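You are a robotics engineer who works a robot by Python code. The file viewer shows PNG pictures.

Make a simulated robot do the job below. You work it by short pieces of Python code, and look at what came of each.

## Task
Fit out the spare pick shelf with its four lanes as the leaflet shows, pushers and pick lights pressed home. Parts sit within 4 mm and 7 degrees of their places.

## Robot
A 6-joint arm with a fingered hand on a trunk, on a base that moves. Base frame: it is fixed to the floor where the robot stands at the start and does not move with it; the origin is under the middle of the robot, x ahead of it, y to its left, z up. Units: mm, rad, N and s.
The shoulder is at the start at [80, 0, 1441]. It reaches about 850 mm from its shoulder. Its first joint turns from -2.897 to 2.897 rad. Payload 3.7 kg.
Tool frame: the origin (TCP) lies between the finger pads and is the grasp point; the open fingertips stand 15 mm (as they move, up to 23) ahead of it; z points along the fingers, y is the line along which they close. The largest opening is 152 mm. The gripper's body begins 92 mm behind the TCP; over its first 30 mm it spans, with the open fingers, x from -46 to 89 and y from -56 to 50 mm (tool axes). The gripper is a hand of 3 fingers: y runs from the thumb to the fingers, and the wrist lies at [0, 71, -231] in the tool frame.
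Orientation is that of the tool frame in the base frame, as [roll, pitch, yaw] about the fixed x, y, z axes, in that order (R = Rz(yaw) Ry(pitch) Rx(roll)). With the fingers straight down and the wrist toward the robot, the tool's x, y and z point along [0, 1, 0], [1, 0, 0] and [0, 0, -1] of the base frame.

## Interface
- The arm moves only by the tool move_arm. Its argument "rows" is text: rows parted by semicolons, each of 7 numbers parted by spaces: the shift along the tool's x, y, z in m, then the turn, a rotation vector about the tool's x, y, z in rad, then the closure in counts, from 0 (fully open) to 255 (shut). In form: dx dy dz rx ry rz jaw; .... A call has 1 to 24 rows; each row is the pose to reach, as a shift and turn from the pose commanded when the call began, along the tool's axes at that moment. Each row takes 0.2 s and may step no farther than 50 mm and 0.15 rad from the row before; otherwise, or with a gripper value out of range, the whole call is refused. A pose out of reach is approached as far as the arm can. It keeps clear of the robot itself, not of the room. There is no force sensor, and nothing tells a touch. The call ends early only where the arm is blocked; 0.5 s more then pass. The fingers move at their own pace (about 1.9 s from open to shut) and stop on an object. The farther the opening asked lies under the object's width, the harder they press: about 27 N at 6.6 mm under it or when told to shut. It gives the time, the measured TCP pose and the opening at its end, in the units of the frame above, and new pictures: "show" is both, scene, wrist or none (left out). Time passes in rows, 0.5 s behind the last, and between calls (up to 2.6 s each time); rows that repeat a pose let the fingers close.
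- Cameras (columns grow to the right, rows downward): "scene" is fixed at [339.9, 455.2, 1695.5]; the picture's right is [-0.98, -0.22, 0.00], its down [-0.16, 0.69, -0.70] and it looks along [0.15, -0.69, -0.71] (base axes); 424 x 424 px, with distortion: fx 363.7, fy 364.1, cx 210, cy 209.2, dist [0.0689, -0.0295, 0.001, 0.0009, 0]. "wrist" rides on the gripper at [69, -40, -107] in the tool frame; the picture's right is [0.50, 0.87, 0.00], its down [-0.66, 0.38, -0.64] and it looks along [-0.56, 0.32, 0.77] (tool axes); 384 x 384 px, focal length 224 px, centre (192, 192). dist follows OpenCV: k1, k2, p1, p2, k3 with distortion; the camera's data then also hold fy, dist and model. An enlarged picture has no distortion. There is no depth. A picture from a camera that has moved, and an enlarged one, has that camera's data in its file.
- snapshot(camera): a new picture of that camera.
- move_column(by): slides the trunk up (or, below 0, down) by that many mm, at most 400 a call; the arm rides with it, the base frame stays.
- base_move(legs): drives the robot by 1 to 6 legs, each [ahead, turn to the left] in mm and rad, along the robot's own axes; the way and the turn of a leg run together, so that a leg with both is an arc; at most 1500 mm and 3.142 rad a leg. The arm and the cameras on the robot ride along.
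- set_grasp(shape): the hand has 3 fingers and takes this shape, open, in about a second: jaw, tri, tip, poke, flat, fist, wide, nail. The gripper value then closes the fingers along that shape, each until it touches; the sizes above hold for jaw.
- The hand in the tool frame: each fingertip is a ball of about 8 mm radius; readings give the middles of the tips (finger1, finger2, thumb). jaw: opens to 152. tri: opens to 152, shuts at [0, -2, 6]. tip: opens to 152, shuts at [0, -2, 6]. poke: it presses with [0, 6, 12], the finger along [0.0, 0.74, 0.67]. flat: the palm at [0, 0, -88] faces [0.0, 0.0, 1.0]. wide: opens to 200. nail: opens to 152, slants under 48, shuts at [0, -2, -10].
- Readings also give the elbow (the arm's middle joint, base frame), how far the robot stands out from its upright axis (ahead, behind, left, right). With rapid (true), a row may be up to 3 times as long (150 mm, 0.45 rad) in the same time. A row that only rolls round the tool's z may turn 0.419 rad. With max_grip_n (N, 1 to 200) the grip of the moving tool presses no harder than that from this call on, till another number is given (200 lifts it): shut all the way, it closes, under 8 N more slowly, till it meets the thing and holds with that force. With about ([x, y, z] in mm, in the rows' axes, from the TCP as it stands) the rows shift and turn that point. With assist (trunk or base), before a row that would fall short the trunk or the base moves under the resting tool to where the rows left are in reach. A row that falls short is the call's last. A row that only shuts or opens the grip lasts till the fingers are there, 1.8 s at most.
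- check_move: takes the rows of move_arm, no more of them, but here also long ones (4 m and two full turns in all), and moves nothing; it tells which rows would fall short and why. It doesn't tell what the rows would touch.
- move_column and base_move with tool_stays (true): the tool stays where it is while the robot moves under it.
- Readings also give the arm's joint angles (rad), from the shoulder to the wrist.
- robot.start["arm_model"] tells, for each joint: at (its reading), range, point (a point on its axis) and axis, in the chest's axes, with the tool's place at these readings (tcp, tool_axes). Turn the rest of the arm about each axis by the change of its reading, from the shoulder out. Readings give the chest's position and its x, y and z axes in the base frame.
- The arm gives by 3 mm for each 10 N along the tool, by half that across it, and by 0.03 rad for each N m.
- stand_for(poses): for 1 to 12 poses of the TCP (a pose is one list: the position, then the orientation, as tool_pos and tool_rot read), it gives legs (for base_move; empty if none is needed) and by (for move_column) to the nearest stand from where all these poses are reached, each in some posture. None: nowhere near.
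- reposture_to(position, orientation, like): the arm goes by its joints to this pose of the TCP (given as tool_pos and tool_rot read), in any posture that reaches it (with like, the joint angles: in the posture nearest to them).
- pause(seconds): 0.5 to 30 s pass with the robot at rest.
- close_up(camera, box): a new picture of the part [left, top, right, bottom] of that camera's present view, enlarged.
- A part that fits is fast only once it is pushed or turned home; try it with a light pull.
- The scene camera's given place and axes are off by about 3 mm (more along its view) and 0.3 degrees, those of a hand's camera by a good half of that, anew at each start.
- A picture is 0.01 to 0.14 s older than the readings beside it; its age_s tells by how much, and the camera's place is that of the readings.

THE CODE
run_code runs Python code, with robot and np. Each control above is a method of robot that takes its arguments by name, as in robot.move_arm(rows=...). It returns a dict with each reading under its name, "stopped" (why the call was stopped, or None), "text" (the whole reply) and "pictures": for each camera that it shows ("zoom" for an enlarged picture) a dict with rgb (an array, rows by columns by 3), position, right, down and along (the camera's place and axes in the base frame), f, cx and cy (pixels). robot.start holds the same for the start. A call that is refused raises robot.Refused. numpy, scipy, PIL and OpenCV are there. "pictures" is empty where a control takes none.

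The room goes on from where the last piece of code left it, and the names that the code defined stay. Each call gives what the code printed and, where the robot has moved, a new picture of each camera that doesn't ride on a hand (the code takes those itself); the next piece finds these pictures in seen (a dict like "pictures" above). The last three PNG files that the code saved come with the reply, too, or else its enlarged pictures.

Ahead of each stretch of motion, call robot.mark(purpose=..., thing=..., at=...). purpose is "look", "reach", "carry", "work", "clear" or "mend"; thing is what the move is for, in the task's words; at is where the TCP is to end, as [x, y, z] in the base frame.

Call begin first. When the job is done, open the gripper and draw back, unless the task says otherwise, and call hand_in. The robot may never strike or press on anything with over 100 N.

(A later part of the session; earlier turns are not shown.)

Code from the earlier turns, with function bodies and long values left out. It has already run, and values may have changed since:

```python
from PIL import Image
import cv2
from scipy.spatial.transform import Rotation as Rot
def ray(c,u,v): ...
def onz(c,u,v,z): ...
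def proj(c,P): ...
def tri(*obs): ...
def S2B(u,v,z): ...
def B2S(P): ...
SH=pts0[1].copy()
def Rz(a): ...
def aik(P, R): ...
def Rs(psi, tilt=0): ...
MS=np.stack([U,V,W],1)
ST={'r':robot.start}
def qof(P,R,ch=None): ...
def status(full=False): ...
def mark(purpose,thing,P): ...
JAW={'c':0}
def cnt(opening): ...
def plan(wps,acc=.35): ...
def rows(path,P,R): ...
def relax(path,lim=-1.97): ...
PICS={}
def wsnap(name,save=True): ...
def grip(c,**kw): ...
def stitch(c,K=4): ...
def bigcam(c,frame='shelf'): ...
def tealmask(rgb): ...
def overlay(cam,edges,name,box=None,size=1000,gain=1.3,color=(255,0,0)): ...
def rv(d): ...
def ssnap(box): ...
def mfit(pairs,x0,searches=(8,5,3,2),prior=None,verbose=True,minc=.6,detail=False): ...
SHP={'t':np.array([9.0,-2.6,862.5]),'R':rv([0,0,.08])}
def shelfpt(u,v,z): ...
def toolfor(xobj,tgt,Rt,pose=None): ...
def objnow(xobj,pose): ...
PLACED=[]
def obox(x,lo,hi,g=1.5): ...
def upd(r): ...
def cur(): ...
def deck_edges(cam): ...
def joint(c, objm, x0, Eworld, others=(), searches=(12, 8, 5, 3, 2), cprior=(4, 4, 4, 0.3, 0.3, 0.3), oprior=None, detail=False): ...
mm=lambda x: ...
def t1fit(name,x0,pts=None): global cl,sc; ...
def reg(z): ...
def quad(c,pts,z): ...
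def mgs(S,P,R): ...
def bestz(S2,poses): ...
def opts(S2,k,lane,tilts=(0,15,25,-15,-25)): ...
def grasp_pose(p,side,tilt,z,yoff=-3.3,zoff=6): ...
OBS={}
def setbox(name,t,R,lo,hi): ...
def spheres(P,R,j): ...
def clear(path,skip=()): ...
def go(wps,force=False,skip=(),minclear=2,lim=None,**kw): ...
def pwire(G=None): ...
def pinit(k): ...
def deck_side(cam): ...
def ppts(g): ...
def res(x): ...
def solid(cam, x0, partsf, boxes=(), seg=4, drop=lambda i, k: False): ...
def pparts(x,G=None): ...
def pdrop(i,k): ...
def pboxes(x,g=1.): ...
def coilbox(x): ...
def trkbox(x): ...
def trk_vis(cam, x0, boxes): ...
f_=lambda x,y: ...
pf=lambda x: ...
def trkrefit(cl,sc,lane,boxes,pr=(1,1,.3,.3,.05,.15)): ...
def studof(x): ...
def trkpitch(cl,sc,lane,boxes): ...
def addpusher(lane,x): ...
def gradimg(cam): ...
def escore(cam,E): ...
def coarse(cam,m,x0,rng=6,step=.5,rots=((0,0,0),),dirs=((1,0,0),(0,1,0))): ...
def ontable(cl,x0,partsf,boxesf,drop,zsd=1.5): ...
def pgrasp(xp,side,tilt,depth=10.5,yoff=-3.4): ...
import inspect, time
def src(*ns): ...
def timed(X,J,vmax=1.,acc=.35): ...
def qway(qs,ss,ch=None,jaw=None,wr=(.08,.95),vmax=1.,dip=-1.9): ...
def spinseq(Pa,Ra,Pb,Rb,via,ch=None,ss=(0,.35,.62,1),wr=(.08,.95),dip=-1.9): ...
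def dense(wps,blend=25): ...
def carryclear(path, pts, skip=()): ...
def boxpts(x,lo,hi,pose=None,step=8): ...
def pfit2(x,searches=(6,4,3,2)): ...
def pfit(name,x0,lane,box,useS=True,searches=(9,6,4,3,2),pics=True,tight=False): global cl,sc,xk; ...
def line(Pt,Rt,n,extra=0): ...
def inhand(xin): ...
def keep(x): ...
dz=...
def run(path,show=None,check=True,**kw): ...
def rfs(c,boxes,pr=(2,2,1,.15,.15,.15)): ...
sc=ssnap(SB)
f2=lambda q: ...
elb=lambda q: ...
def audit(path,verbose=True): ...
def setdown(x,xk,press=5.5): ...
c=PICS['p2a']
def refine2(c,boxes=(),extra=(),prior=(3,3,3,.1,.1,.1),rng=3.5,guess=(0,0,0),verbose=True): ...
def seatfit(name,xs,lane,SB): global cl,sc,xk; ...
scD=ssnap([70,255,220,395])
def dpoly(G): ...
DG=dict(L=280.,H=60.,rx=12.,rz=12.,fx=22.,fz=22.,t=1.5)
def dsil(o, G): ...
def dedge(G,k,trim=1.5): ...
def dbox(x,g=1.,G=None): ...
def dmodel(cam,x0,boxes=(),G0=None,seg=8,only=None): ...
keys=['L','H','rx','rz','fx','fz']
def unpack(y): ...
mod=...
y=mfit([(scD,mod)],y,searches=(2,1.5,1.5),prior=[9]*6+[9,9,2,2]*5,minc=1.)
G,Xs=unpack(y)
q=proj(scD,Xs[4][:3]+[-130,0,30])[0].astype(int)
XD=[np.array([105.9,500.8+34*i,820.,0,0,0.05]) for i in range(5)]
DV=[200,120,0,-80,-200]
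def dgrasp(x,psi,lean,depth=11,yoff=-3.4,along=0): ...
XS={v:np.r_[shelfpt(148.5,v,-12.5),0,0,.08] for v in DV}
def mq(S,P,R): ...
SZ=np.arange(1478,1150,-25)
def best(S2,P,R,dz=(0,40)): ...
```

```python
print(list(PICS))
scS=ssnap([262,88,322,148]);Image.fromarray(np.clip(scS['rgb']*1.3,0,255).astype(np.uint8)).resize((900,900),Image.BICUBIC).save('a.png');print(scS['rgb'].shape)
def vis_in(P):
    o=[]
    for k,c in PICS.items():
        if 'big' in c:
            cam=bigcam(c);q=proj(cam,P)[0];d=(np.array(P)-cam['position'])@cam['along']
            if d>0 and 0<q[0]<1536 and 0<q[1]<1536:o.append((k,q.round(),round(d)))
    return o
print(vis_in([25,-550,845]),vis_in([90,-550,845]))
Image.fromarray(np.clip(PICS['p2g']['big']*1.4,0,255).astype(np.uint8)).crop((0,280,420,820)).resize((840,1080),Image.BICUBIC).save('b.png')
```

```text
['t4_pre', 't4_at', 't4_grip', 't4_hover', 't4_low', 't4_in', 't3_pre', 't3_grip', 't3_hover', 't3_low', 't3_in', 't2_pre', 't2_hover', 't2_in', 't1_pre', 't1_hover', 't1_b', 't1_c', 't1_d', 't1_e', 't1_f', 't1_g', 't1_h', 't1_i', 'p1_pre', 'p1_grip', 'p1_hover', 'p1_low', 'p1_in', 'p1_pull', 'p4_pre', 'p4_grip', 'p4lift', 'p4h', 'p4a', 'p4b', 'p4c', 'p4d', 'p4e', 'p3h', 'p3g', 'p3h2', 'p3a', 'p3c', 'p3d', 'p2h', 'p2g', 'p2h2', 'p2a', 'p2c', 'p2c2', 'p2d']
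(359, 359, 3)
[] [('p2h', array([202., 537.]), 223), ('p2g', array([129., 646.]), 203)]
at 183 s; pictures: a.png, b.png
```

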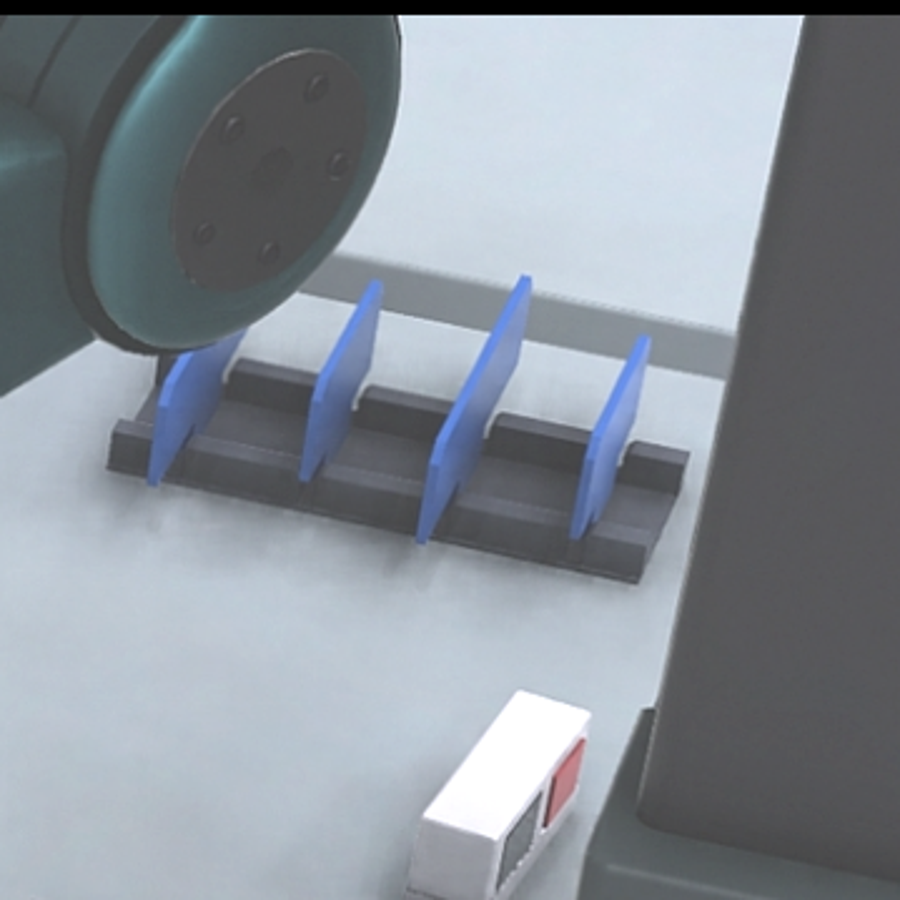

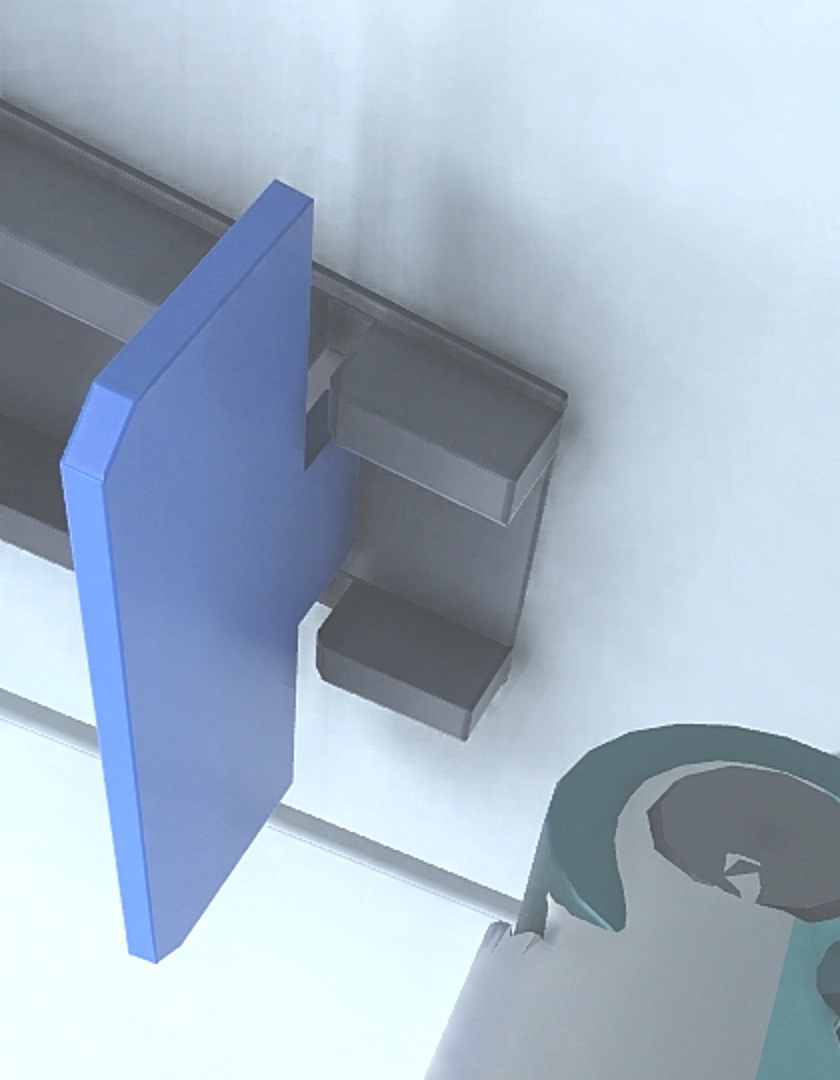

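```python
cg=bigcam(PICS['p2g']);ch_=bigcam(PICS['p2h'])
wb=lambda x,y:(x/2-.25,y/2+280-.25);sa=lambda x,y:((x+.5)*359/900-.5,(y+.5)*359/900-.5)
Pn=tri((cg,*wb(313,199)),(scS,*sa(149,483)));print('near bottom corner, +u face',Pn)
print(tri((cg,*wb(137,399)),(scS,*sa(161,390))))
u0=Pn[0][0]
def onu(c,x,y,u):
    o,d=ray(c,x,y);return (o+d*(u-o[0])/d[0]).round(1)
for nm,p in dict(nb=(313,199),nt1=(137,399),nt2=(105,479),ft2=(158,963),ft1=(181,945),fb=(293,783),tabn=(305,472),tabf=(299,624),tabfb=(355,548)).items():print(nm,onu(cg,*wb(*p),u0))
print('rack',onz(cg,*wb(568,407),817.2).round(1),onz(scS,*sa(107,470),816.4).round(1),onz(scS,*sa(639,583),816.4).round(1))
Image.fromarray(np.clip(PICS['p2h']['big']*1.4,0,255).astype(np.uint8)).crop((0,220,460,760)).resize((920,1080),Image.BICUBIC).save('b.png')
```

```text
near bottom corner, +u face (array([  87.9, -476.4,  830.5]), [1.6, 1.6])
(array([  88.3, -475. ,  859.6]), [0.3, 0.3])
nb [  87.9 -476.1  832.7]
nt1 [  87.9 -476.   858.6]
nt2 [  87.9 -481.1  863.3]
ft2 [  87.9 -581.7  863.1]
ft1 [  87.9 -586.1  858.5]
fb [  87.9 -586.3  832.4]
tabn [  87.9 -516.4  832.3]
tabf [  87.9 -546.1  832.4]
tabfb [  87.9 -546.3  819.9]
rack [ 106.  -506.1  817.2] [ 106.6 -498.5  816.4] [ -52.9 -499.9  816.4]
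at 183 s; pictures: b.png
```

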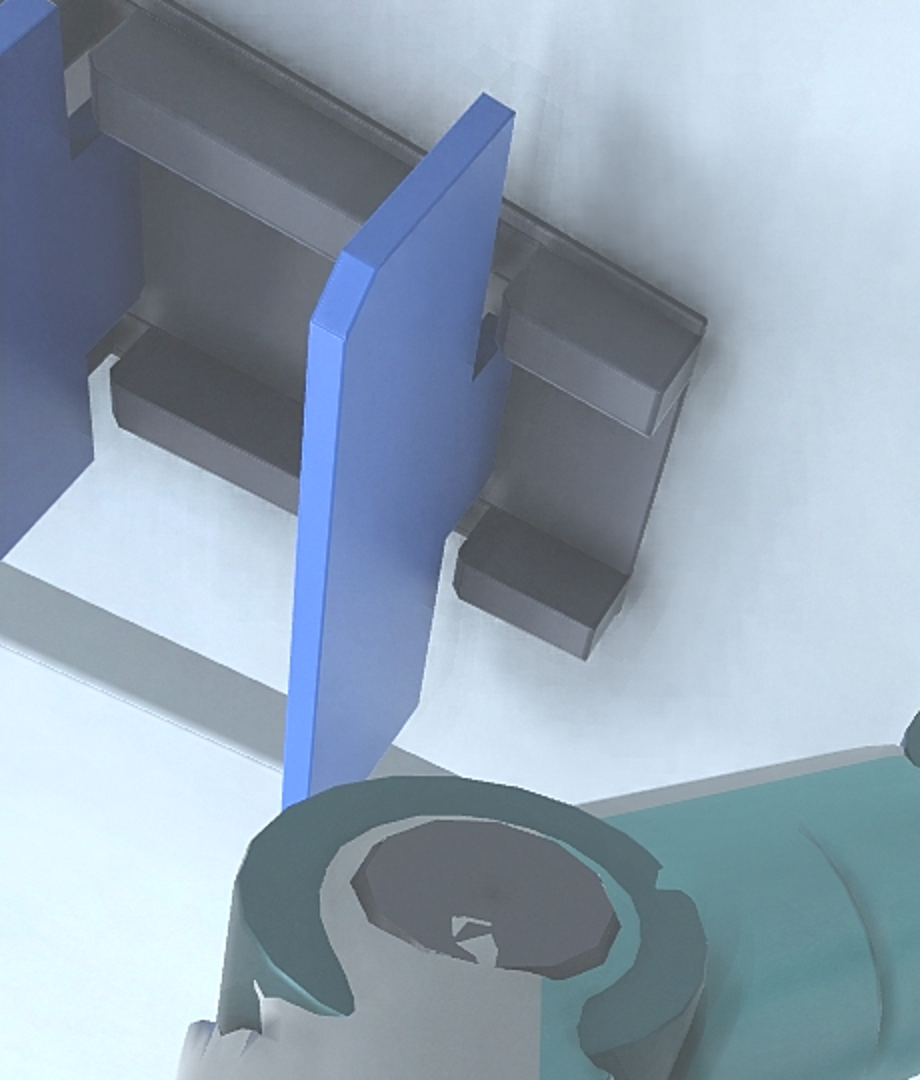

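```python
SU=np.arange(-290,40,20);SV=np.arange(-700,400,25)
SZ=np.arange(1478,1200,-40)
def field(P,R,dz=(0,35)):
    M=np.full((len(SU),len(SV)),-1.);B=np.zeros_like(M)
    for i,su in enumerate(SU):
        for j,sv in enumerate(SV):
            if np.hypot(su-P[0],sv-P[1])>760:continue
            m,sz,b=best((su,sv),P,R,dz);M[i,j]=m;B[i,j]=b
    return M,B
def sgrasp(pl,psi,tilt,yoff=-3.4):
    R=Rs(psi,tilt);return np.array(pl,float)-R@[0,yoff,6],R
t0=time.time();FS={}
for tilt in (-30,-15,0,15,30):
  for psi in (0,180):
    for nm,pl in (('r0',(86.5,-530,852)),('r3',(-33.5,-530,852)),(160,(9,157.4,883.5)),(-140,(9,-142.6,883.5))):
        FS[tilt,psi,nm]=field(*sgrasp(pl,psi,tilt))
print(time.time()-t0)
for tilt in (-30,-15,0,15,30):
  for p1 in (0,180):
    for p2 in (0,180):
        F=[FS[tilt,p1,'r0'],FS[tilt,p1,'r3'],FS[tilt,p2,160],FS[tilt,p2,-140]]
        M=np.min([f[0] for f in F],0);same=np.abs(sum(f[1] for f in F))==4
        for nm,MM in (('same',np.where(same,M,-1)),('spin',np.where(same,-1,M))):
            i,j=np.unravel_index(MM.argmax(),MM.shape)
            if MM[i,j]>.03:print(tilt,p1,p2,nm,'%.2f'%MM[i,j],SU[i],SV[j],[int(f[1][i,j]) for f in F],(MM>.05).sum())
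```

```text
24.49986171722412
-30 180 0 same 0.22 30 -300 [1, 1, 1, 1] 16
-30 180 0 spin 0.23 -110 -475 [-1, -1, 1, 1] 12
-30 180 180 spin 0.40 -210 50 [1, 1, -1, 1] 153
-15 0 180 same 0.07 -50 -200 [-1, -1, -1, -1] 1
-15 180 0 same 0.18 30 -275 [1, 1, 1, 1] 26
-15 180 180 spin 0.41 -210 0 [1, 1, -1, 1] 199
0 0 0 spin 0.10 30 0 [-1, -1, 1, -1] 6
0 0 180 same 0.14 -50 -175 [-1, -1, -1, -1] 16
0 0 180 spin 0.14 -50 -75 [-1, -1, -1, 1] 19
0 180 0 same 0.08 30 -250 [1, 1, 1, 1] 2
0 180 0 spin 0.10 30 0 [1, 1, 1, -1] 4
0 180 180 spin 0.43 -210 -250 [1, 1, -1, -1] 226
15 0 180 same 0.13 -50 -225 [-1, -1, -1, -1] 23
15 0 180 spin 0.25 -70 -150 [-1, -1, -1, 1] 74
15 180 180 spin 0.49 -250 -325 [1, 1, -1, -1] 198
30 0 180 same 0.14 -10 -300 [-1, -1, -1, -1] 16
30 0 180 spin 0.30 -110 -150 [-1, -1, -1, 1] 105
30 180 180 spin 0.43 -250 -400 [1, 1, -1, -1] 148
at 183 s; pictures: none, as the robot has not moved
```

```python
for psi,svs in ((270,np.arange(0,181,20)),(90,np.arange(280,460,20))):
 for lean in (15,20,25,30,35):
    PS=[dgrasp(XD[i],psi,lean) for i in (0,4)]+[dgrasp(XS[v],psi,lean) for v in (200,0,-200)];out=[]
    for su in np.arange(-330,-150,20):
        for sv in svs:
            for sz in np.arange(1478,1250,-25):
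                r_=[mq((su,sv,sz),P+[0,0,d],R) for P,R in PS for d in (0,45)]
                if abs(sum(b for m,b in r_))==10: out.append((round(float(min(m for m,b in r_)),2),int(su),int(sv),int(sz)))
    print(psi,lean,sorted(out,reverse=True)[:5])
```

```text
270 15 [(-0.03, -190, 140, 1453), (-0.06, -170, 140, 1453), (-0.06, -210, 140, 1428), (-0.06, -230, 120, 1403), (-0.08, -230, 140, 1403)]
270 20 [(0.01, -190, 140, 1453), (0.01, -230, 140, 1428), (-0.0, -250, 140, 1403), (-0.01, -210, 140, 1428), (-0.02, -270, 140, 1378)]
270 25 [(0.06, -230, 140, 1428), (0.04, -250, 140, 1403), (0.03, -190, 140, 1453), (0.02, -270, 140, 1378), (0.01, -210, 160, 1428)]
270 30 [(0.08, -230, 140, 1428), (0.06, -250, 140, 1403), (0.05, -190, 140, 1453), (0.05, -210, 160, 1428), (0.05, -270, 140, 1378)]
270 35 [(0.1, -230, 140, 1428), (0.1, -290, 140, 1378), (0.1, -310, 140, 1353), (0.09, -330, 140, 1328), (0.08, -250, 140, 1403)]
90 15 [(-0.1, -190, 280, 1453), (-0.11, -250, 280, 1403), (-0.12, -210, 300, 1428), (-0.13, -170, 300, 1453), (-0.13, -210, 280, 1428)]
90 20 [(-0.06, -190, 300, 1453), (-0.06, -230, 280, 1428), (-0.07, -190, 280, 1453), (-0.08, -250, 280, 1403), (-0.08, -290, 280, 1378)]
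90 25 [(-0.02, -270, 280, 1403), (-0.02, -290, 280, 1378), (-0.03, -190, 300, 1453), (-0.03, -230, 280, 1428), (-0.03, -250, 300, 1403)]
90 30 [(0.02, -270, 280, 1403), (0.02, -290, 280, 1378), (0.01, -230, 300, 1428), (0.01, -230, 280, 1428), (-0.0, -190, 300, 1453)]
90 35 [(0.05, -290, 280, 1378), (0.04, -230, 280, 1428), (0.04, -270, 280, 1403), (0.04, -310, 280, 1353), (0.04, -330, 280, 1328)]
at 183 s; pictures: none, as the robot has not moved
```

```python
SZ=np.arange(1478,1200,-10)
def bestB(S2,P,R,dz=(0,35),b=1):
    o=[]
    for sz in SZ:
        r_=[mq((*S2,sz),P+[0,0,d],R) for d in dz]
        o.append((min(m if s==b else -1 for m,s in r_),sz))
    ok=[sz for m,sz in o if m>.06];m,sz=max(o);return '%.2f[%s]'%(m,'%d-%d'%(ok[-1],ok[0]) if ok else '')
for lean in (8,15):
  for S2 in [(-230,80),(-230,100),(-260,80),(-260,110),(-290,90),(-290,120)]:
    print(lean,S2,'pick',[bestB(S2,*dgrasp(XD[i],270,lean)) for i in (4,2,0)],'place',[bestB(S2,*dgrasp(XS[v],270,lean)) for v in DV])
```

```text
8 (-230, 80) pick ['0.21[1208-1278]', '0.44[1208-1408]', '0.54[1208-1478]'] place ['0.46[1338-1478]', '0.32[1388-1478]', '0.14[1448-1478]', '0.08[1478-1478]', '0.05[]']
8 (-230, 100) pick ['0.31[1208-1328]', '0.47[1208-1428]', '0.56[1208-1478]'] place ['0.42[1348-1478]', '0.28[1398-1478]', '0.12[1458-1478]', '0.08[1478-1478]', '0.02[]']
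8 (-260, 80) pick ['0.08[1208-1208]', '0.41[1208-1368]', '0.52[1208-1448]'] place ['0.48[1328-1478]', '0.35[1378-1478]', '0.20[1438-1478]', '0.15[1448-1478]', '0.05[]']
8 (-260, 110) pick ['0.26[1208-1298]', '0.47[1208-1408]', '0.54[1208-1478]'] place ['0.43[1348-1478]', '0.30[1388-1478]', '0.17[1438-1478]', '0.16[1448-1478]', '-0.00[]']
8 (-290, 90) pick ['-0.06[]', '0.35[1208-1348]', '0.49[1208-1428]'] place ['0.44[1318-1478]', '0.38[1358-1478]', '0.25[1418-1478]', '0.17[1428-1478]', '0.01[]']
8 (-290, 120) pick ['0.19[1208-1268]', '0.45[1208-1388]', '0.51[1208-1458]'] place ['0.42[1338-1478]', '0.34[1378-1478]', '0.24[1418-1478]', '0.13[1428-1458]', '-0.04[]']
15 (-230, 80) pick ['0.29[1208-1308]', '0.48[1208-1428]', '0.56[1208-1478]'] place ['0.55[1308-1478]', '0.40[1358-1478]', '0.20[1428-1478]', '0.12[1458-1478]', '0.12[1458-1468]']
15 (-230, 100) pick ['0.37[1208-1348]', '0.50[1208-1448]', '0.59[1208-1478]'] place ['0.52[1328-1478]', '0.36[1368-1478]', '0.18[1438-1478]', '0.11[1468-1478]', '0.08[1448-1448]']
15 (-260, 80) pick ['0.19[1208-1268]', '0.47[1208-1398]', '0.57[1208-1468]'] place ['0.57[1298-1478]', '0.43[1348-1478]', '0.25[1408-1478]', '0.18[1438-1478]', '0.11[1428-1438]']
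15 (-260, 110) pick ['0.34[1208-1338]', '0.52[1208-1428]', '0.60[1208-1478]'] place ['0.51[1318-1478]', '0.38[1358-1478]', '0.22[1418-1478]', '0.18[1438-1478]', '0.06[1408-1408]']
15 (-290, 90) pick ['0.13[1208-1238]', '0.43[1208-1378]', '0.54[1208-1458]'] place ['0.52[1288-1478]', '0.44[1338-1478]', '0.29[1388-1478]', '0.22[1418-1478]', '0.07[1388-1388]']
15 (-290, 120) pick ['0.29[1208-1318]', '0.50[1208-1418]', '0.57[1208-1478]'] place ['0.50[1308-1478]', '0.40[1348-1478]', '0.27[1408-1478]', '0.20[1418-1478]', '0.03[]']
at 183 s; pictures: none, as the robot has not moved
```

```python
from scipy.optimize import minimize
def basenow():
    x_,y_,h=ST['r']['robot x, y, heading'];p=B2S([x_,y_,0]);return np.array([p[0],p[1],h+np.arctan2(MS[1,0],MS[0,0])*-1])
def drive(b,legs,n=20):
    out=[np.array(b,float)]
    for d,th in legs:
        x_,y_,h=out[-1]
        for s in np.linspace(0,1,n+1)[1:]:
            a=th*s;ch=d*s*np.sinc(a/2/np.pi);out.append(np.array([x_+ch*np.cos(h+a/2),y_+ch*np.sin(h+a/2),h+a]))
    return np.array(out)
def colu(B): return np.max([B[:,0]+cx*np.cos(B[:,2])+120*np.abs(np.sin(B[:,2])) for cx in (-72,-270)],0)
def sh(b): return b[:2]+80*np.array([np.cos(b[2]),np.sin(b[2])])
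def baseplan(S2,hr,inits,umax=-112,w=250):
    b0=basenow();res=[]
    for y0 in inits:
        L=lambda y:[(y[2*i]*100,y[2*i+1]) for i in range(len(y)//2)]
        cons=[dict(type='eq',fun=lambda y:(sh(drive(b0,L(y))[-1])-S2)/100),dict(type='ineq',fun=lambda y:(umax-colu(drive(b0,L(y)))[1:])/100),
              dict(type='ineq',fun=lambda y:np.array([drive(b0,L(y))[-1,2]-np.radians(hr[0]),np.radians(hr[1])-drive(b0,L(y))[-1,2]])),
              dict(type='ineq',fun=lambda y:np.concatenate([(np.hypot(*(drive(b0,L(y))[:,:2]-lg).T)-345)/100 for lg in ((-60,660),(-60,-575))]))]
        s=minimize(lambda y:sum(np.hypot(d,w*t) for d,t in L(y))/100,y0,constraints=cons,method='SLSQP')
        if s.success: res.append((s.fun*100,[[round(d,1),round(t,3)] for d,t in L(s.x)]))
    res.sort(key=lambda r:r[0])
    for f,l in res[:3]:
        B=drive(b0,l);print(round(f),l,B[-1,:2].round(),np.degrees(B[-1,2]).round(1),'col',colu(B).max().round())
    return res[0][1]
b=basenow();print(b[:2],np.degrees(b[2]),sh(b))
legs=baseplan(np.array([-255,115]),(-45,40),[[-2,-1,-2,.4],[-3,-1,-1,.3],[-4,.5,2,.5]])
legs=baseplan(np.array([-255,115]),(-25,40),[[-2,-1,-2,.4],[-3,-1,-1,.3],[-4,.5,2,.5]])
for S2 in [(-255,115),(-245,105)]:
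    print(S2,'pick',[bestB(S2,*dgrasp(XD[i],270,l)) for i,l in zip((4,3,2,1,0),(15,15,15,15,30))],'place',[bestB(S2,*dgrasp(XS[v],270,l)) for v,l in zip(DV,(15,15,15,15,30))])
```

```text
[ -45.80225213 -130.17847088] 1.448083718880664 [  34.17219857 -128.15677983]
649 [[np.float64(-222.5), np.float64(-1.344)], [np.float64(-206.8), np.float64(0.534)]] [-312.  171.] -45.0 col -112.0
649 [[np.float64(-222.5), np.float64(-1.344)], [np.float64(-206.8), np.float64(0.534)]] [-312.  171.] -45.0 col -112.0
649 [[np.float64(-222.5), np.float64(-1.344)], [np.float64(-206.8), np.float64(0.534)]] [-312.  171.] -45.0 col -112.0
724 [[np.float64(-237.0), np.float64(-1.402)], [np.float64(-187.9), np.float64(0.941)]] [-328.  149.] -25.0 col -112.0
724 [[np.float64(-237.0), np.float64(-1.402)], [np.float64(-187.9), np.float64(0.941)]] [-328.  149.] -25.0 col -112.0
724 [[np.float64(-237.0), np.float64(-1.402)], [np.float64(-187.9), np.float64(0.941)]] [-328.  149.] -25.0 col -112.0
(-255, 115) pick ['0.37[1208-1348]', '0.49[1208-1398]', '0.53[1208-1438]', '0.57[1208-1478]', '0.67[1208-1478]'] place ['0.50[1318-1478]', '0.36[1368-1478]', '0.20[1428-1478]', '0.17[1448-1478]', '0.14[1398-1438]']
(-245, 105) pick ['0.36[1208-1348]', '0.47[1208-1398]', '0.52[1208-1438]', '0.56[1208-1478]', '0.65[1208-1478]'] place ['0.51[1318-1478]', '0.37[1368-1478]', '0.20[1428-1478]', '0.14[1458-1478]', '0.15[1418-1458]']
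at 183 s; pictures: none, as the robot has not moved
```

```python
legs=baseplan(np.array([-252,112]),(-45,40),[[-2,-1,-2,.4]],umax=-120);legs=[[float(a),float(b_)] for a,b_ in legs]
def ride(legs,P,R,j):
    B=drive(basenow(),legs);o=[]
    for b in B:
        D=Rz(b[2]-B[0,2]);o.append((np.r_[b[:2],0]+D@(P-np.r_[B[0,:2],0]),D@R,j))
    return o
def handclear(path,skip=()):
    out={}
    for i,(P,R,j) in enumerate(path):
        S_=spheres(P,R,j)[:20]
        for k,(t,Rb,lo,hi) in OBS.items():
            if k in skip:continue
            l=(S_[:,:3]-t)@Rb;d=np.linalg.norm(np.maximum(np.maximum(lo-l,l-hi),0),axis=1)-S_[:,3]
            if d.min()<out.get(k,(1e9,))[0]:out[k]=(round(float(d.min())),i,int(d.argmin()))
    w=sorted(out.items(),key=lambda x:x[1][0])[:4];print('hand clearance',w);return w[0][1][0]
for i in range(5): setbox('div%d'%i,XD[i][:3],rv(XD[i][3:]),(-139,-1.5,-3),(139,1.5,60))
P,R=cur();Pu=P+[0,0,62]
rp=ride(legs,Pu,R,JAW['c']);assert handclear(rp)>20;print(rp[-1][0])
mark('clear','pusher',Pu)
go([dict(P=Pu)],minclear=-99)
mark('reach','divider',dgrasp(XD[4],270,15)[0])
upd(robot.base_move(legs=legs));status();print(basenow(),ST['r']['text'][:300])
```

```text
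658 [[np.float64(-244.8), np.float64(-1.39)], [np.float64(-183.0), np.float64(0.579)]] [-308.  169.] -45.0 col -115.0
hand clearance [('pu60', (32, 4, 0)), ('pu-40', (33, 8, 0)), ('pu160', (35, 0, 0)), ('pu-140', (40, 13, 10))]
[ 98.34226212 157.63173255 986.9       ]
rows 4 min margin 0.47 at 3 elbow min 1.92 body 76 at 0 max dq 0.08 zmin 933 end q [-0.97 -0.11  0.    2.1  -0.42 -1.34 -2.07]
clearance [('pu160', (7, 0, 0)), ('pub160', (11, 0, 10)), ('pu60', (34, 0, 2)), ('trk160', (40, 0, 0))]
t 184.2 stopped None | P [242.4 156.3 987.4] psi 180.37 rx 0.25 tilt 19.60 | open 37.1 q [-0.969, -0.113, 0.0, 2.1, -0.421, -1.339, -2.072]
   S [  34. -129. 1474.] h 1.2 tips [[22.8, 12.8, 6.1], [-22.7, 13.6, 5.7], [-0.8, -26.0, 6.0]]
t 190.1 stopped None | P [100.9 159.8 986.4] psi 133.57 rx 0.41 tilt 19.31 | open 37.1 q [-0.972, -0.113, 0.0, 2.098, -0.426, -1.337, -2.07]
   S [-251.  115. 1473.] h -45.3 tips [[22.8, 12.8, 6.1], [-22.7, 13.6, 5.7], [-0.8, -26.0, 6.0]]
[-305.56562234  170.71957081   -0.78872617] t: 190.1
tool_pos: [522.1, -353.7, 986.4]
tool_rot: [-3.134, 0.337, -2.566]
opening: 37.1
shape: jaw
fingertips: [[22.8, 12.8, 6.1], [-22.7, 13.6, 5.7], [-0.8, -26.0, 6.0]]
joint angles: [-0.972, -0.113, 0.0, 2.098, -0.426, -1.337, -2.07]
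elbow: [164.1, -334.2, 1132.5]
trunk travel left (down, up):
at 190 s; pictures: scene
```

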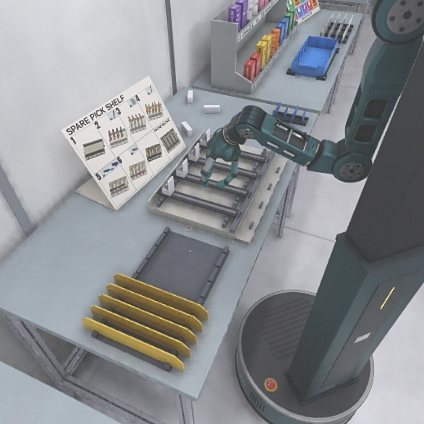

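```python
Pg,Rg=dgrasp(XD[4],270,15);print(Pg)
wps=[dict(P=Pg+[0,0,36+143],R=Rg,mode='joint',dip=-1.9,jaw=cnt(26))]
path=plan(wps);ok=audit(path);mc=clear(path)
for p,r,j in path[::4]:print(p.round(0),'lean %.0f'%np.degrees(np.arccos(-r[2,2])))
assert ok and mc>15
mark('reach','divider',Pg)
run(path);status()
dz=Pg[2]+36-cur()[0][2];print(dz)
upd(robot.move_column(by=float(dz)));status()
c=wsnap('d4h');stitch(c);cl=bigcam(c)
```

```text
[104.35005338 633.39864612 874.79555496]
rows 32 min margin 0.11 at 15 elbow min 0.93 body 27 at 31 max dq 0.18 zmin 979 end q [-1.78  0.82  0.    0.93  0.22 -1.04  2.42]
clearance [('trk160', (91, 1, 0)), ('shelf', (110, 5, 10)), ('pu160', (112, 3, 10)), ('div0', (115, 23, 10))]
[102. 164. 986.] lean 20
[124. 232. 981.] lean 32
[151. 291. 980.] lean 39
[174. 331. 980.] lean 40
[189. 367. 990.] lean 40
[ 188.  418. 1008.] lean 41
[ 166.  494. 1024.] lean 35
[ 124.  591. 1042.] lean 21
Traceback (most recent call last):
  File "code144", line 7, in <module>
    run(path);status()
    ~~~^^^^^^
  File "code108", line 5, in run
    if 'fall short' in ck and 'none' not in ck.split('\n')[0].lower(): raise RuntimeError(ck[:500])
                                                                       ^^^^^^^^^^^^^^^^^^^^^^^^^^^^
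RuntimeError: would fall short: row 13, 14, 15, 16 (row 13: joint 6 at its end (1 is at the shoulder); short by 10.0 mm and 1.414 rad; another posture of the arm reaches the last pose; with assist the robot looks for a place from which the rows are in reach)
fingertips at the last pose, as now bent (base frame): [[634.0, 93.0, 1054.0], [590.0, 101.0, 1042.0], [619.0, 135.0, 1048.0]]
at 190 s; pictures: scene
```

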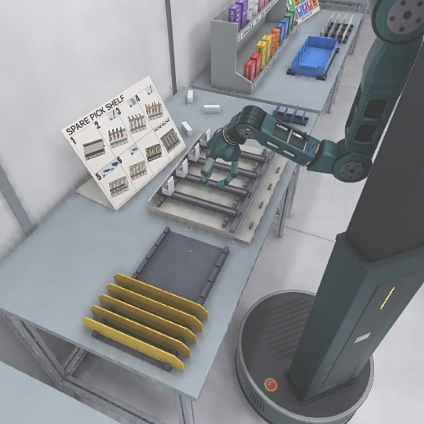

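```python
P,R=cur()
for i,(p,r,j) in enumerate(path):
    if i%2:print(i,qof(p,r).round(2))
print(robot.check_move(rows=rows(path[:24],P,R))['text'][:300])
print(robot.check_move(rows=rows(path[:16][1::2]+path[16:],P,R))['text'][:300])
print(robot.check_move(rows=rows(path[1::2],P,R))['text'][:300])
print(rows(path[1::2],P,R))
```

```text
1 [-0.99 -0.09  0.    2.07 -0.41 -1.37 -1.97]
3 [-1.04 -0.04  0.    2.   -0.37 -1.46 -1.7 ]
5 [-1.09  0.03  0.    1.92 -0.33 -1.57 -1.4 ]
7 [-1.15  0.09  0.    1.84 -0.29 -1.67 -1.1 ]
9 [-1.2   0.15  0.    1.76 -0.24 -1.76 -0.78]
11 [-1.26  0.22  0.    1.68 -0.19 -1.84 -0.45]
13 [-1.32  0.29  0.    1.59 -0.14 -1.89 -0.1 ]
15 [-1.39  0.37  0.    1.49 -0.09 -1.9   0.25]
17 [-1.45  0.44  0.    1.4  -0.04 -1.87  0.6 ]
19 [-1.51  0.51  0.    1.32  0.01 -1.79  0.94]
21 [-1.57  0.58  0.    1.23  0.05 -1.69  1.26]
23 [-1.62  0.64  0.    1.15  0.1  -1.55  1.56]
25 [-1.67  0.7   0.    1.08  0.14 -1.4   1.84]
27 [-1.72  0.75  0.    1.01  0.17 -1.25  2.1 ]
29 [-1.76  0.8   0.    0.95  0.21 -1.1   2.34]
31 [-1.78  0.82  0.    0.93  0.22 -1.04  2.42]
every row is in reach
fingertips at the last pose, as now bent (base frame): [[677.0, -58.0, 1028.0], [642.0, -86.0, 1017.0], [644.0, -43.0, 1001.0]]
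would fall short: row 17, 18, 19, 20, 21, 22, 23, 24 (row 17: joint 6 at its end (1 is at the shoulder); short by 5.0 mm and 1.553 rad; another posture of the arm reaches the last pose; with assist the robot looks for a place from which the rows are in reach)
fingertips at the last pose, as now bent
would fall short: row 13, 14, 15, 16 (row 13: joint 6 at its end (1 is at the shoulder); short by 10.0 mm and 1.414 rad; another posture of the arm reaches the last pose; with assist the robot looks for a place from which the rows are in reach)
fingertips at the last pose, as now bent (base frame): 
-0.01241 0.00795 0.00649 -0.03593 -0.04269 0.07868 195; -0.04477 0.02721 0.02089 -0.12231 -0.13892 0.30124 196; -0.07662 0.04389 0.03304 -0.19155 -0.21426 0.55696 197; -0.10491 0.05624 0.04323 -0.22757 -0.26782 0.82496 198; -0.12930 0.06483 0.05208 -0.22428 -0.31000 1.09799 200; -0.15020 0.07094 0.05922 -0.18164 -0.35439 1.36846 201; -0.16889 0.07641 0.06366 -0.10845 -0.41531 1.63046 202; -0.18711 0.08369 0.06472 -0.02332 -0.50204 1.88240 203; -0.20603 0.09557 0.06286 0.05041 -0.61126 2.12870 205; -0.22557 0.11440 0.05975 0.09591 -0.72460 2.37781 206; -0.24510 0.14138 0.05710 0.11062 -0.81584 2.63741 207; -0.26444 0.17660 0.05557 0.10434 -0.85993 2.91079 208; -0.28411 0.21948 0.05443 -0.08390 0.75359 -2.88018 209; -0.30479 0.26903 0.05189 -0.07286 0.55586 -2.66298 210; -0.32543 0.32011 0.04623 -0.08373 0.35323 -2.46893 211; -0.33349 0.34014 0.04290 -0.09358 0.27474 -2.39776 211
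at 190 s; pictures: scene
```

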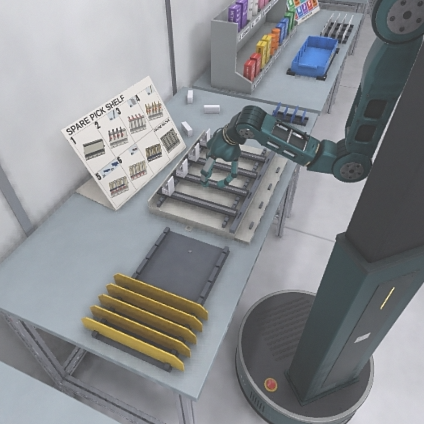

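```python
def rows(path,P,R):
    o=[];prev=np.zeros(3)
    for p,r,j in path:
        v=Rot.from_matrix(R.T@r).as_rotvec();a=np.linalg.norm(v)
        if a>1e-6: v=min((v,v*(a-2*np.pi)/a),key=lambda w:np.linalg.norm(w-prev))
        prev=v;o.append(' '.join('%.5f'%x for x in np.r_[R.T@(p-P)/1000,v])+' %d'%j)
    return '; '.join(o)
mark('reach','divider',Pg)
run(path);status()
dz=Pg[2]+36-cur()[0][2];print(dz)
upd(robot.move_column(by=float(dz)));status()
c=wsnap('d4h');stitch(c);cl=bigcam(c)
```

```text
t 197.3 stopped None | P [ 103.5  631.9 1054.2] psi 269.99 rx -0.09 tilt -14.95 | open 28.4 q [-1.782, 0.817, 0.0, 0.932, 0.22, -1.042, 2.423]
   S [-250.  113. 1474.] h -45.3 tips [[19.1, 11.9, 6.0], [-19.5, 11.0, 4.6], [0.1, -21.4, 5.7]]
-143.4044450422656
t 199.5 stopped None | P [102.5 632.9 911.7] psi 270.05 rx -0.09 tilt -15.01 | open 28.4 q [-1.782, 0.817, 0.0, 0.929, 0.22, -1.04, 2.421]
   S [-251.  113. 1330.] h -45.3 tips [[19.1, 11.9, 6.0], [-19.3, 10.7, 5.6], [0.1, -21.4, 5.7]]
at 200 s; pictures: scene, w.png
```

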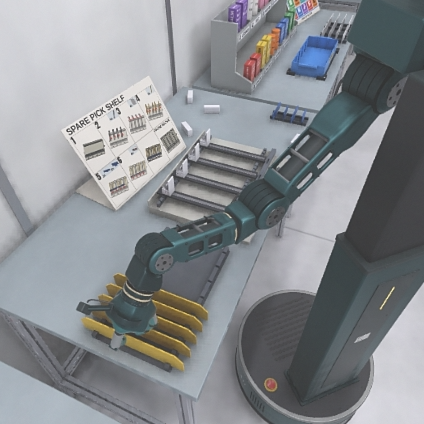

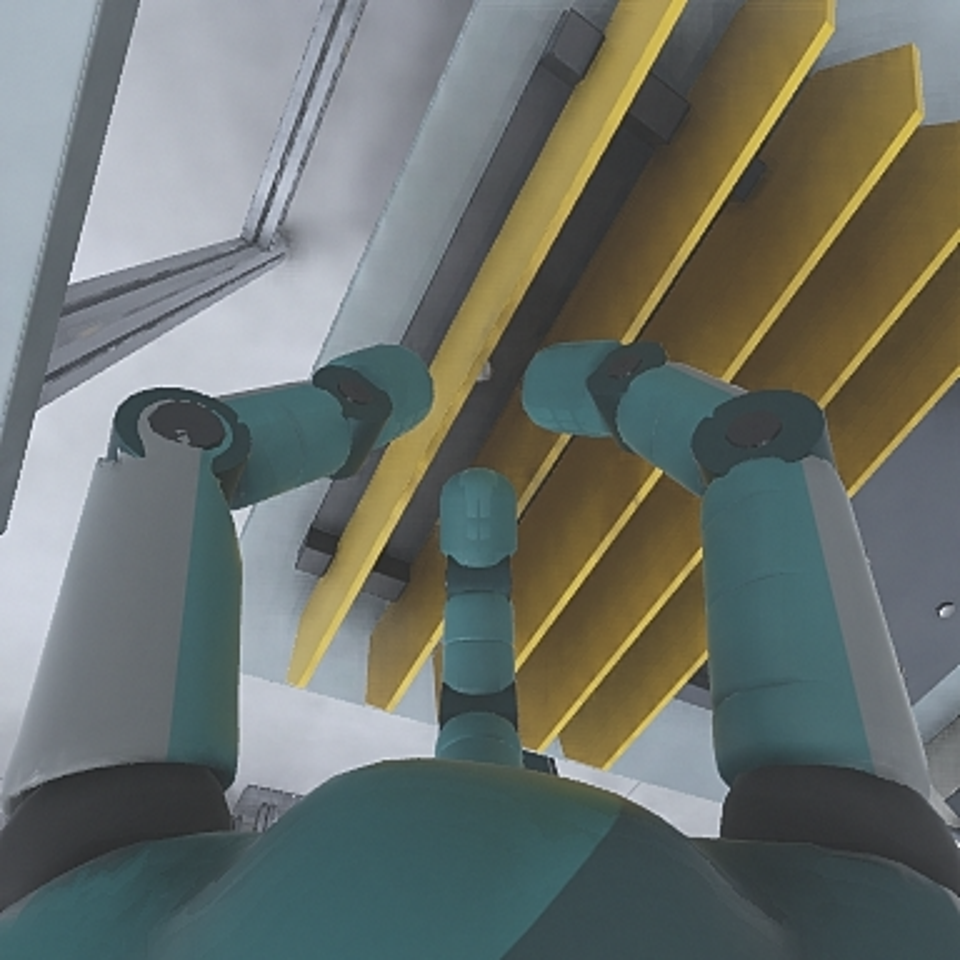

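```python
def handmask(cam):
    m=tealmask(cam['rgb']).copy().astype(np.uint8)
    for poly in ([(0,1536),(10,1300),(150,720),(190,610),(330,600),(420,760),(400,1290),(600,1200),(900,1200),(1120,1280),(1110,700),(1200,610),(1330,640),(1536,1320),(1536,1536)],[(690,760),(840,760),(845,1230),(685,1230)]):
        cv2.fillPoly(m,[np.array(poly,np.int32)],1)
    cam['gray']=cv2.GaussianBlur(cam['rgb'].astype(np.float32),(0,0),1.0);cam['mask']=m>0;return cam
def rackfit(cl,left,pic=True):
    handmask(cl);gradimg(cl)
    bx=lambda i:[dbox(XD[j]) for j in left if j!=i]+[obox(np.r_[u_,XD[i][1]+17,816,0,0,0],(-7,-13,0),(7,13,17),1) for u_ in (0,208)]
    Ms={i:dmodel(cl,XD[i],bx(i),seg=10) for i in left};c0=XD[max(left)][:3]
    def at(y,i): D=rv([0,0,y[3]]);return np.r_[c0+y[:3]+D@(XD[i][:3]-c0),0,0,XD[i][5]+y[3]]
    mod=lambda y:sum([Ms[i](at(y,i)) for i in left],[])
    A=np.array([[e[0],e[1]] for e in mod(np.zeros(4))]);q=proj(cl,A.mean(1)).astype(int).clip(0,1535);A=A[~cl['mask'][q[:,1],q[:,0]]]
    g=np.arange(-6,6.1,1);b=max((escore(cl,A+[a,b_,d]),a,b_,d) for a in g[::2] for b_ in np.arange(-6,6.1,.5) for d in np.arange(-3,3.1,1))
    y=mfit([(cl,mod)],np.r_[b[1:],0],searches=(8,5,3,2),prior=[5,5,2,1],minc=1.)
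    if pic: overlay(cl,mod(y),'a',box=[0,0,1536,1536],size=800,gain=1.2)
    return at(y,max(left))
xg=rackfit(cl,[0,1,2,3,4]);print(xg)
```

```text
fit [-2.98 -1.2   1.97 -0.15] sd [0.04 0.01 0.03 0.01] n [535] mad [0.17]
[102.92395529 635.60431506 821.96924503   0.           0.          -0.09876385]
at 200 s; pictures: a.png
```

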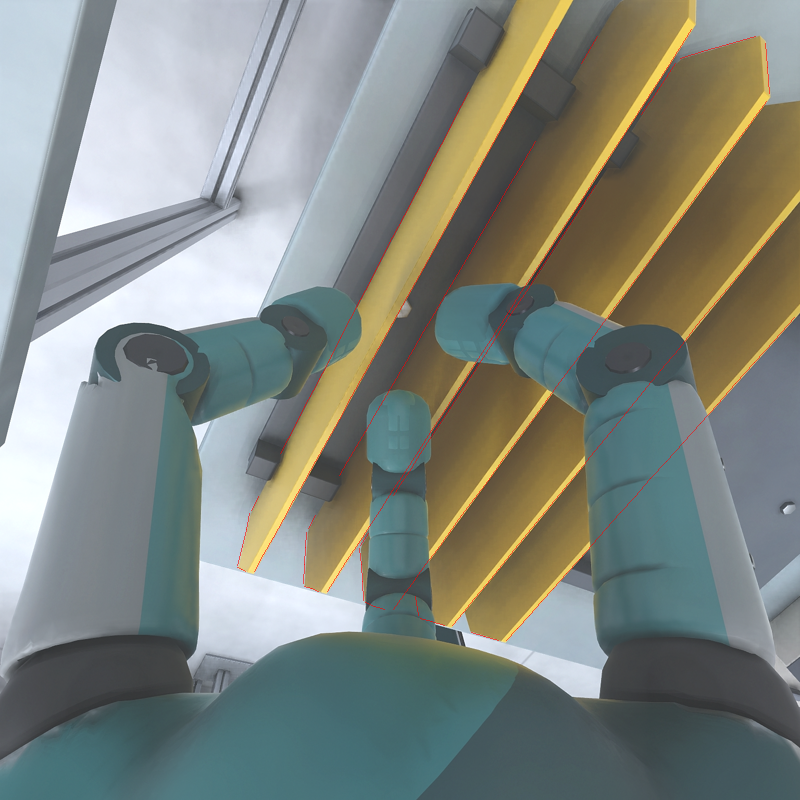

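```python
def dpick(i,xg,lean,depth=12.):
    Pg,Rg=dgrasp(xg,270,lean,depth=depth,yoff=-3.3);mark('reach','divider',Pg)
    pa=[(p,r,cnt(25)) for p,r,j in line(Pg,Rg,5)]
    assert audit(pa);run(pa);OBS.pop('div%d'%i)
    grip(255,max_grip_n=25)
dpick(4,xg,15);c=wsnap('d4g');xin=keep(xg)
```

```text
rows 5 min margin 0.58 at 0 elbow min 0.80 body 26 at 4 max dq 0.04 zmin 876 end q [-1.78  0.81  0.    0.8   0.23 -0.91  2.39]
t 202.1 stopped None | P [103.  633.  875.5] psi 270.09 rx -0.14 tilt -15.01 | open 2.0 q [-1.782, 0.813, 0.0, 0.801, 0.241, -0.911, 2.384]
   S [-250.  113. 1330.] h -45.3 tips [[6.2, 2.8, 4.5], [-6.1, 2.5, 4.9], [0.0, -11.5, 5.9]]
at 202 s; pictures: scene, w.png
```

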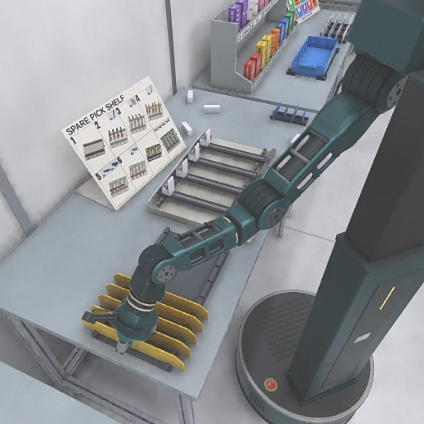

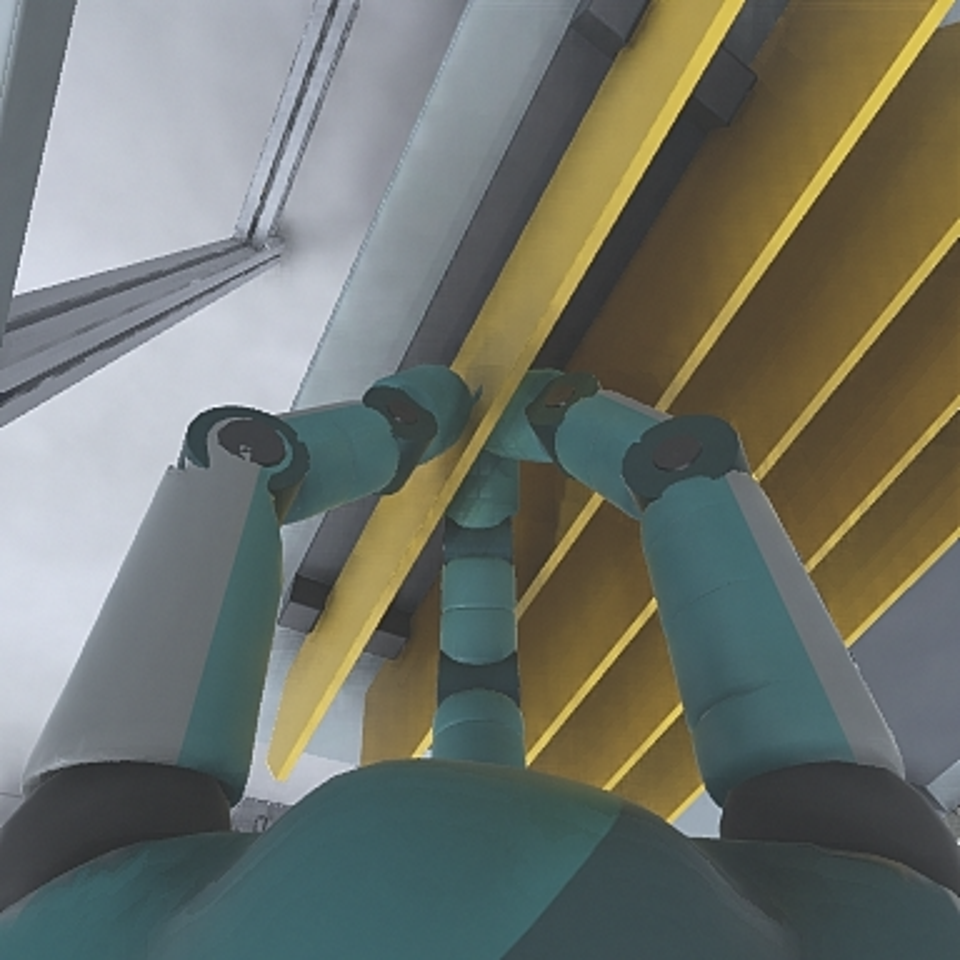

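```python
def dhand(cl,x0,boxes=(),cams=(),prior=(2,1,2,2,2,1),searches=(10,6,4,2),verbose=True):
    pairs=[(cm,dmodel(cm,x0,boxes,seg=10)) for cm in (cl,)+tuple(cams)]
    return mfit(pairs,x0,searches=searches,prior=np.array(prior)*2,minc=1.,verbose=verbose),pairs
mark('carry','divider',dgrasp(XS[200],270,15)[0])
upd(robot.move_column(by=55));status()
c=wsnap('d4l',False);stitch(c);cl=handmask(bigcam(c));x0=inhand(xin);print(x0)
x,pairs=dhand(cl,x0);overlay(cl,pairs[0][1](x),'a',box=[0,0,1536,1536],size=800,gain=1.2)
```

```text
t 203.4 stopped None | P [102.8 632.3 929.5] psi 270.05 rx -0.09 tilt -15.01 | open 2.5 q [-1.782, 0.813, 0.0, 0.801, 0.241, -0.911, 2.384]
   S [-250.  114. 1384.] h -45.3 tips [[6.2, 2.8, 4.5], [-5.0, 2.7, 4.9], [0.5, -9.9, 6.1]]
[102.74278733 635.01072131 875.97181272   0.05534032   0.00014586  -0.14121928]
fit [103.43 634.92 876.09  -0.64  -0.51  -0.18] sd [1.61 0.23 1.13 0.14 0.12 0.03] n [210] mad [0.1]
at 203 s; pictures: scene, a.png
```

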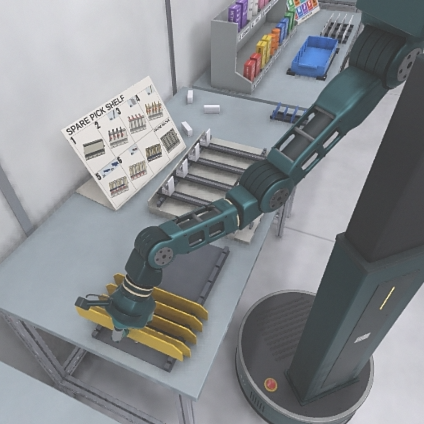

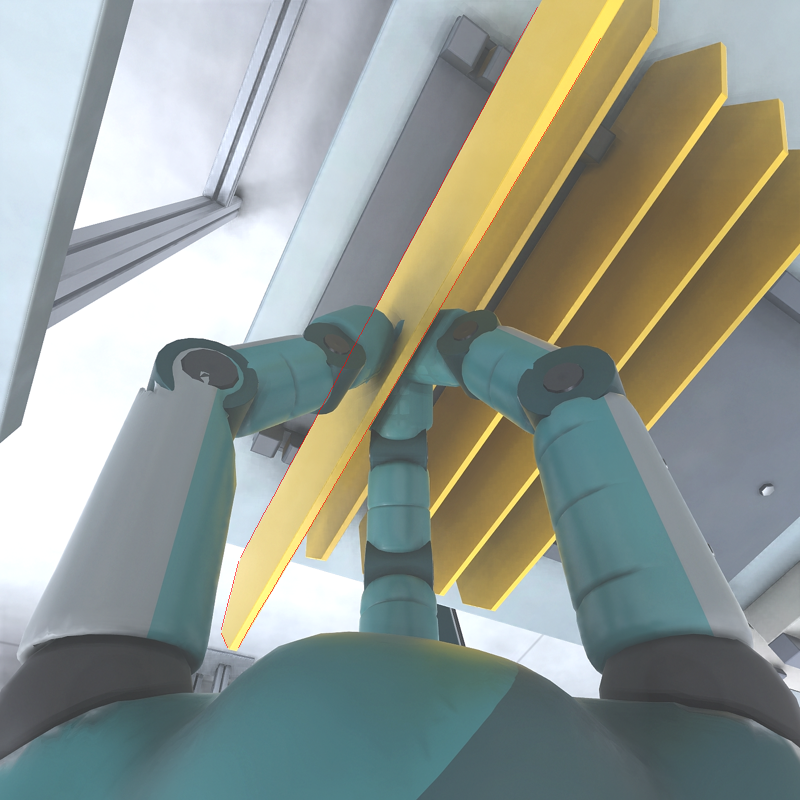

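```python
def dcarry(v,xin,zc,hover=31,u=-1,lim=-1.95):
    x=inhand(xin);HP=boxpts(x,(-139,-1.5,0),(139,1.5,40));HP=np.r_[HP,boxpts(x,(-119,-1.5,40),(119,1.5,60))]
    Pt,Rt=toolfor(x,XS[v][:3]+[u,0,hover],rv(XS[v][3:]));P,R=cur()
    wps=[dict(P=(P[0],P[1],max(P[2]+3,min(zc,962))),b=14)]
    if zc>965: wps+=[dict(P=(140,330,zc),R=Rt,b=60)]
    wps+=[dict(P=(Pt[0],Pt[1],zc),R=Rt,b=min(30,(zc-Pt[2])*.6)),dict(P=Pt,v=.6)]
    path=relax(plan(wps),lim);ok=audit(path);mc=clear(path);cc=carryclear(path[2:],HP)
    return path,ok and mc>8 and cc>7
def dfit(name,x0,v,pic=True,guess=(0,0,0)):
    global cl,sc
    c=wsnap(name,False);stitch(c);pr=c['pose'];c['pose_read']=pr
    cl=refine2(c,[dbox(x0,3)],extra=deck_edges(bigcam(c)),guess=guess);ST['pose']=c['pose'];handmask(cl);x0=objnow(x0,pr)
    q=proj(dict(robot.start['pictures']['scene']),np.array([S2B(*(x0[:3]+[a,0,b])) for a in (-155,155) for b in (-20,70)]))
    m_=(q.min(0)+q.max(0))/2;h=int(max(np.ptp(q,axis=0))/2)+4;sc=ssnap([int(m_[0])-h,int(m_[1])-h,int(m_[0])+h,int(m_[1])+h])
    ms=dmodel(sc,x0,PLACED,seg=10);x1=coarse(sc,ms,x0,4,.5,dirs=((1,0,0),(0,0,1)))
    x,pairs=dhand(cl,x1,PLACED,(sc,),prior=(3,3,3,2,2,2),searches=(12,6))
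    x,pairs=dhand(cl,x,PLACED,(sc,),prior=(3,3,3,2,2,2),searches=(4,3,2))
    Rx_=rv(x[3:]);loc=lambda a:(SHP['R'].T@(x[:3]+Rx_@[a,0,0]-SHP['t'])-[148.5+a,v,-12.5]).round(2)
    print('front',loc(-116),'rear',loc(114),'angles',x[3:].round(2))
    if pic:
        overlay(cl,pairs[0][1](x)+cl['E'],'a',box=[0,0,1536,1536],size=900,gain=1.2);overlay(sc,pairs[1][1](x),'b',size=900,gain=1.2)
    return x
path,ok=dcarry(200,xin,962);assert ok
run(path);status()
x=dfit('d4a',inhand(xin),200)
```

```text
rows 14 min margin 0.19 at 11 elbow min 0.83 body 27 at 0 max dq 0.23 zmin 935 end q [-0.82  0.2   0.    1.89  0.7  -1.76  1.76]
clearance [('div3', (44, 0, 5)), ('trk160', (48, 13, 5)), ('div0', (65, 4, 5)), ('div1', (65, 3, 5))]
carried [('wall', (10, 11)), ('rail', (19, 11)), ('pu160', (23, 10)), ('trk160', (25, 11))]
t 206.6 stopped None | P [156.9 195.8 933.6] psi 270.05 rx -0.09 tilt -15.01 | open 2.5 q [-0.82, 0.199, 0.0, 1.885, 0.705, -1.749, 1.752]
   S [-251.  114. 1384.] h -45.3 tips [[5.4, 3.1, 5.3], [-5.0, 2.7, 4.9], [0.5, -9.9, 6.1]]
fit [-1.82 -1.03  1.12 -0.03 -0.16 -0.16] sd [0.09 0.07 0.07 0.02 0.03 0.02] n [112] mad [0.08]
fit [159.84 199.44 879.72  -0.85  -0.49   0.02] sd [0.09 0.02 0.07 0.02 0.04 0.01] n [221, 112] mad [0.07, 0.11]
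fit [159.9  199.45 879.76  -0.85  -0.5    0.02] sd [0.1  0.02 0.07 0.02 0.04 0.01] n [210, 106] mad [0.06, 0.08]
front [ 2.69  1.96 28.75] rear [ 2.68  1.73 30.75] angles [-0.85 -0.5   0.02]
at 207 s; pictures: scene, a.png, b.png
```

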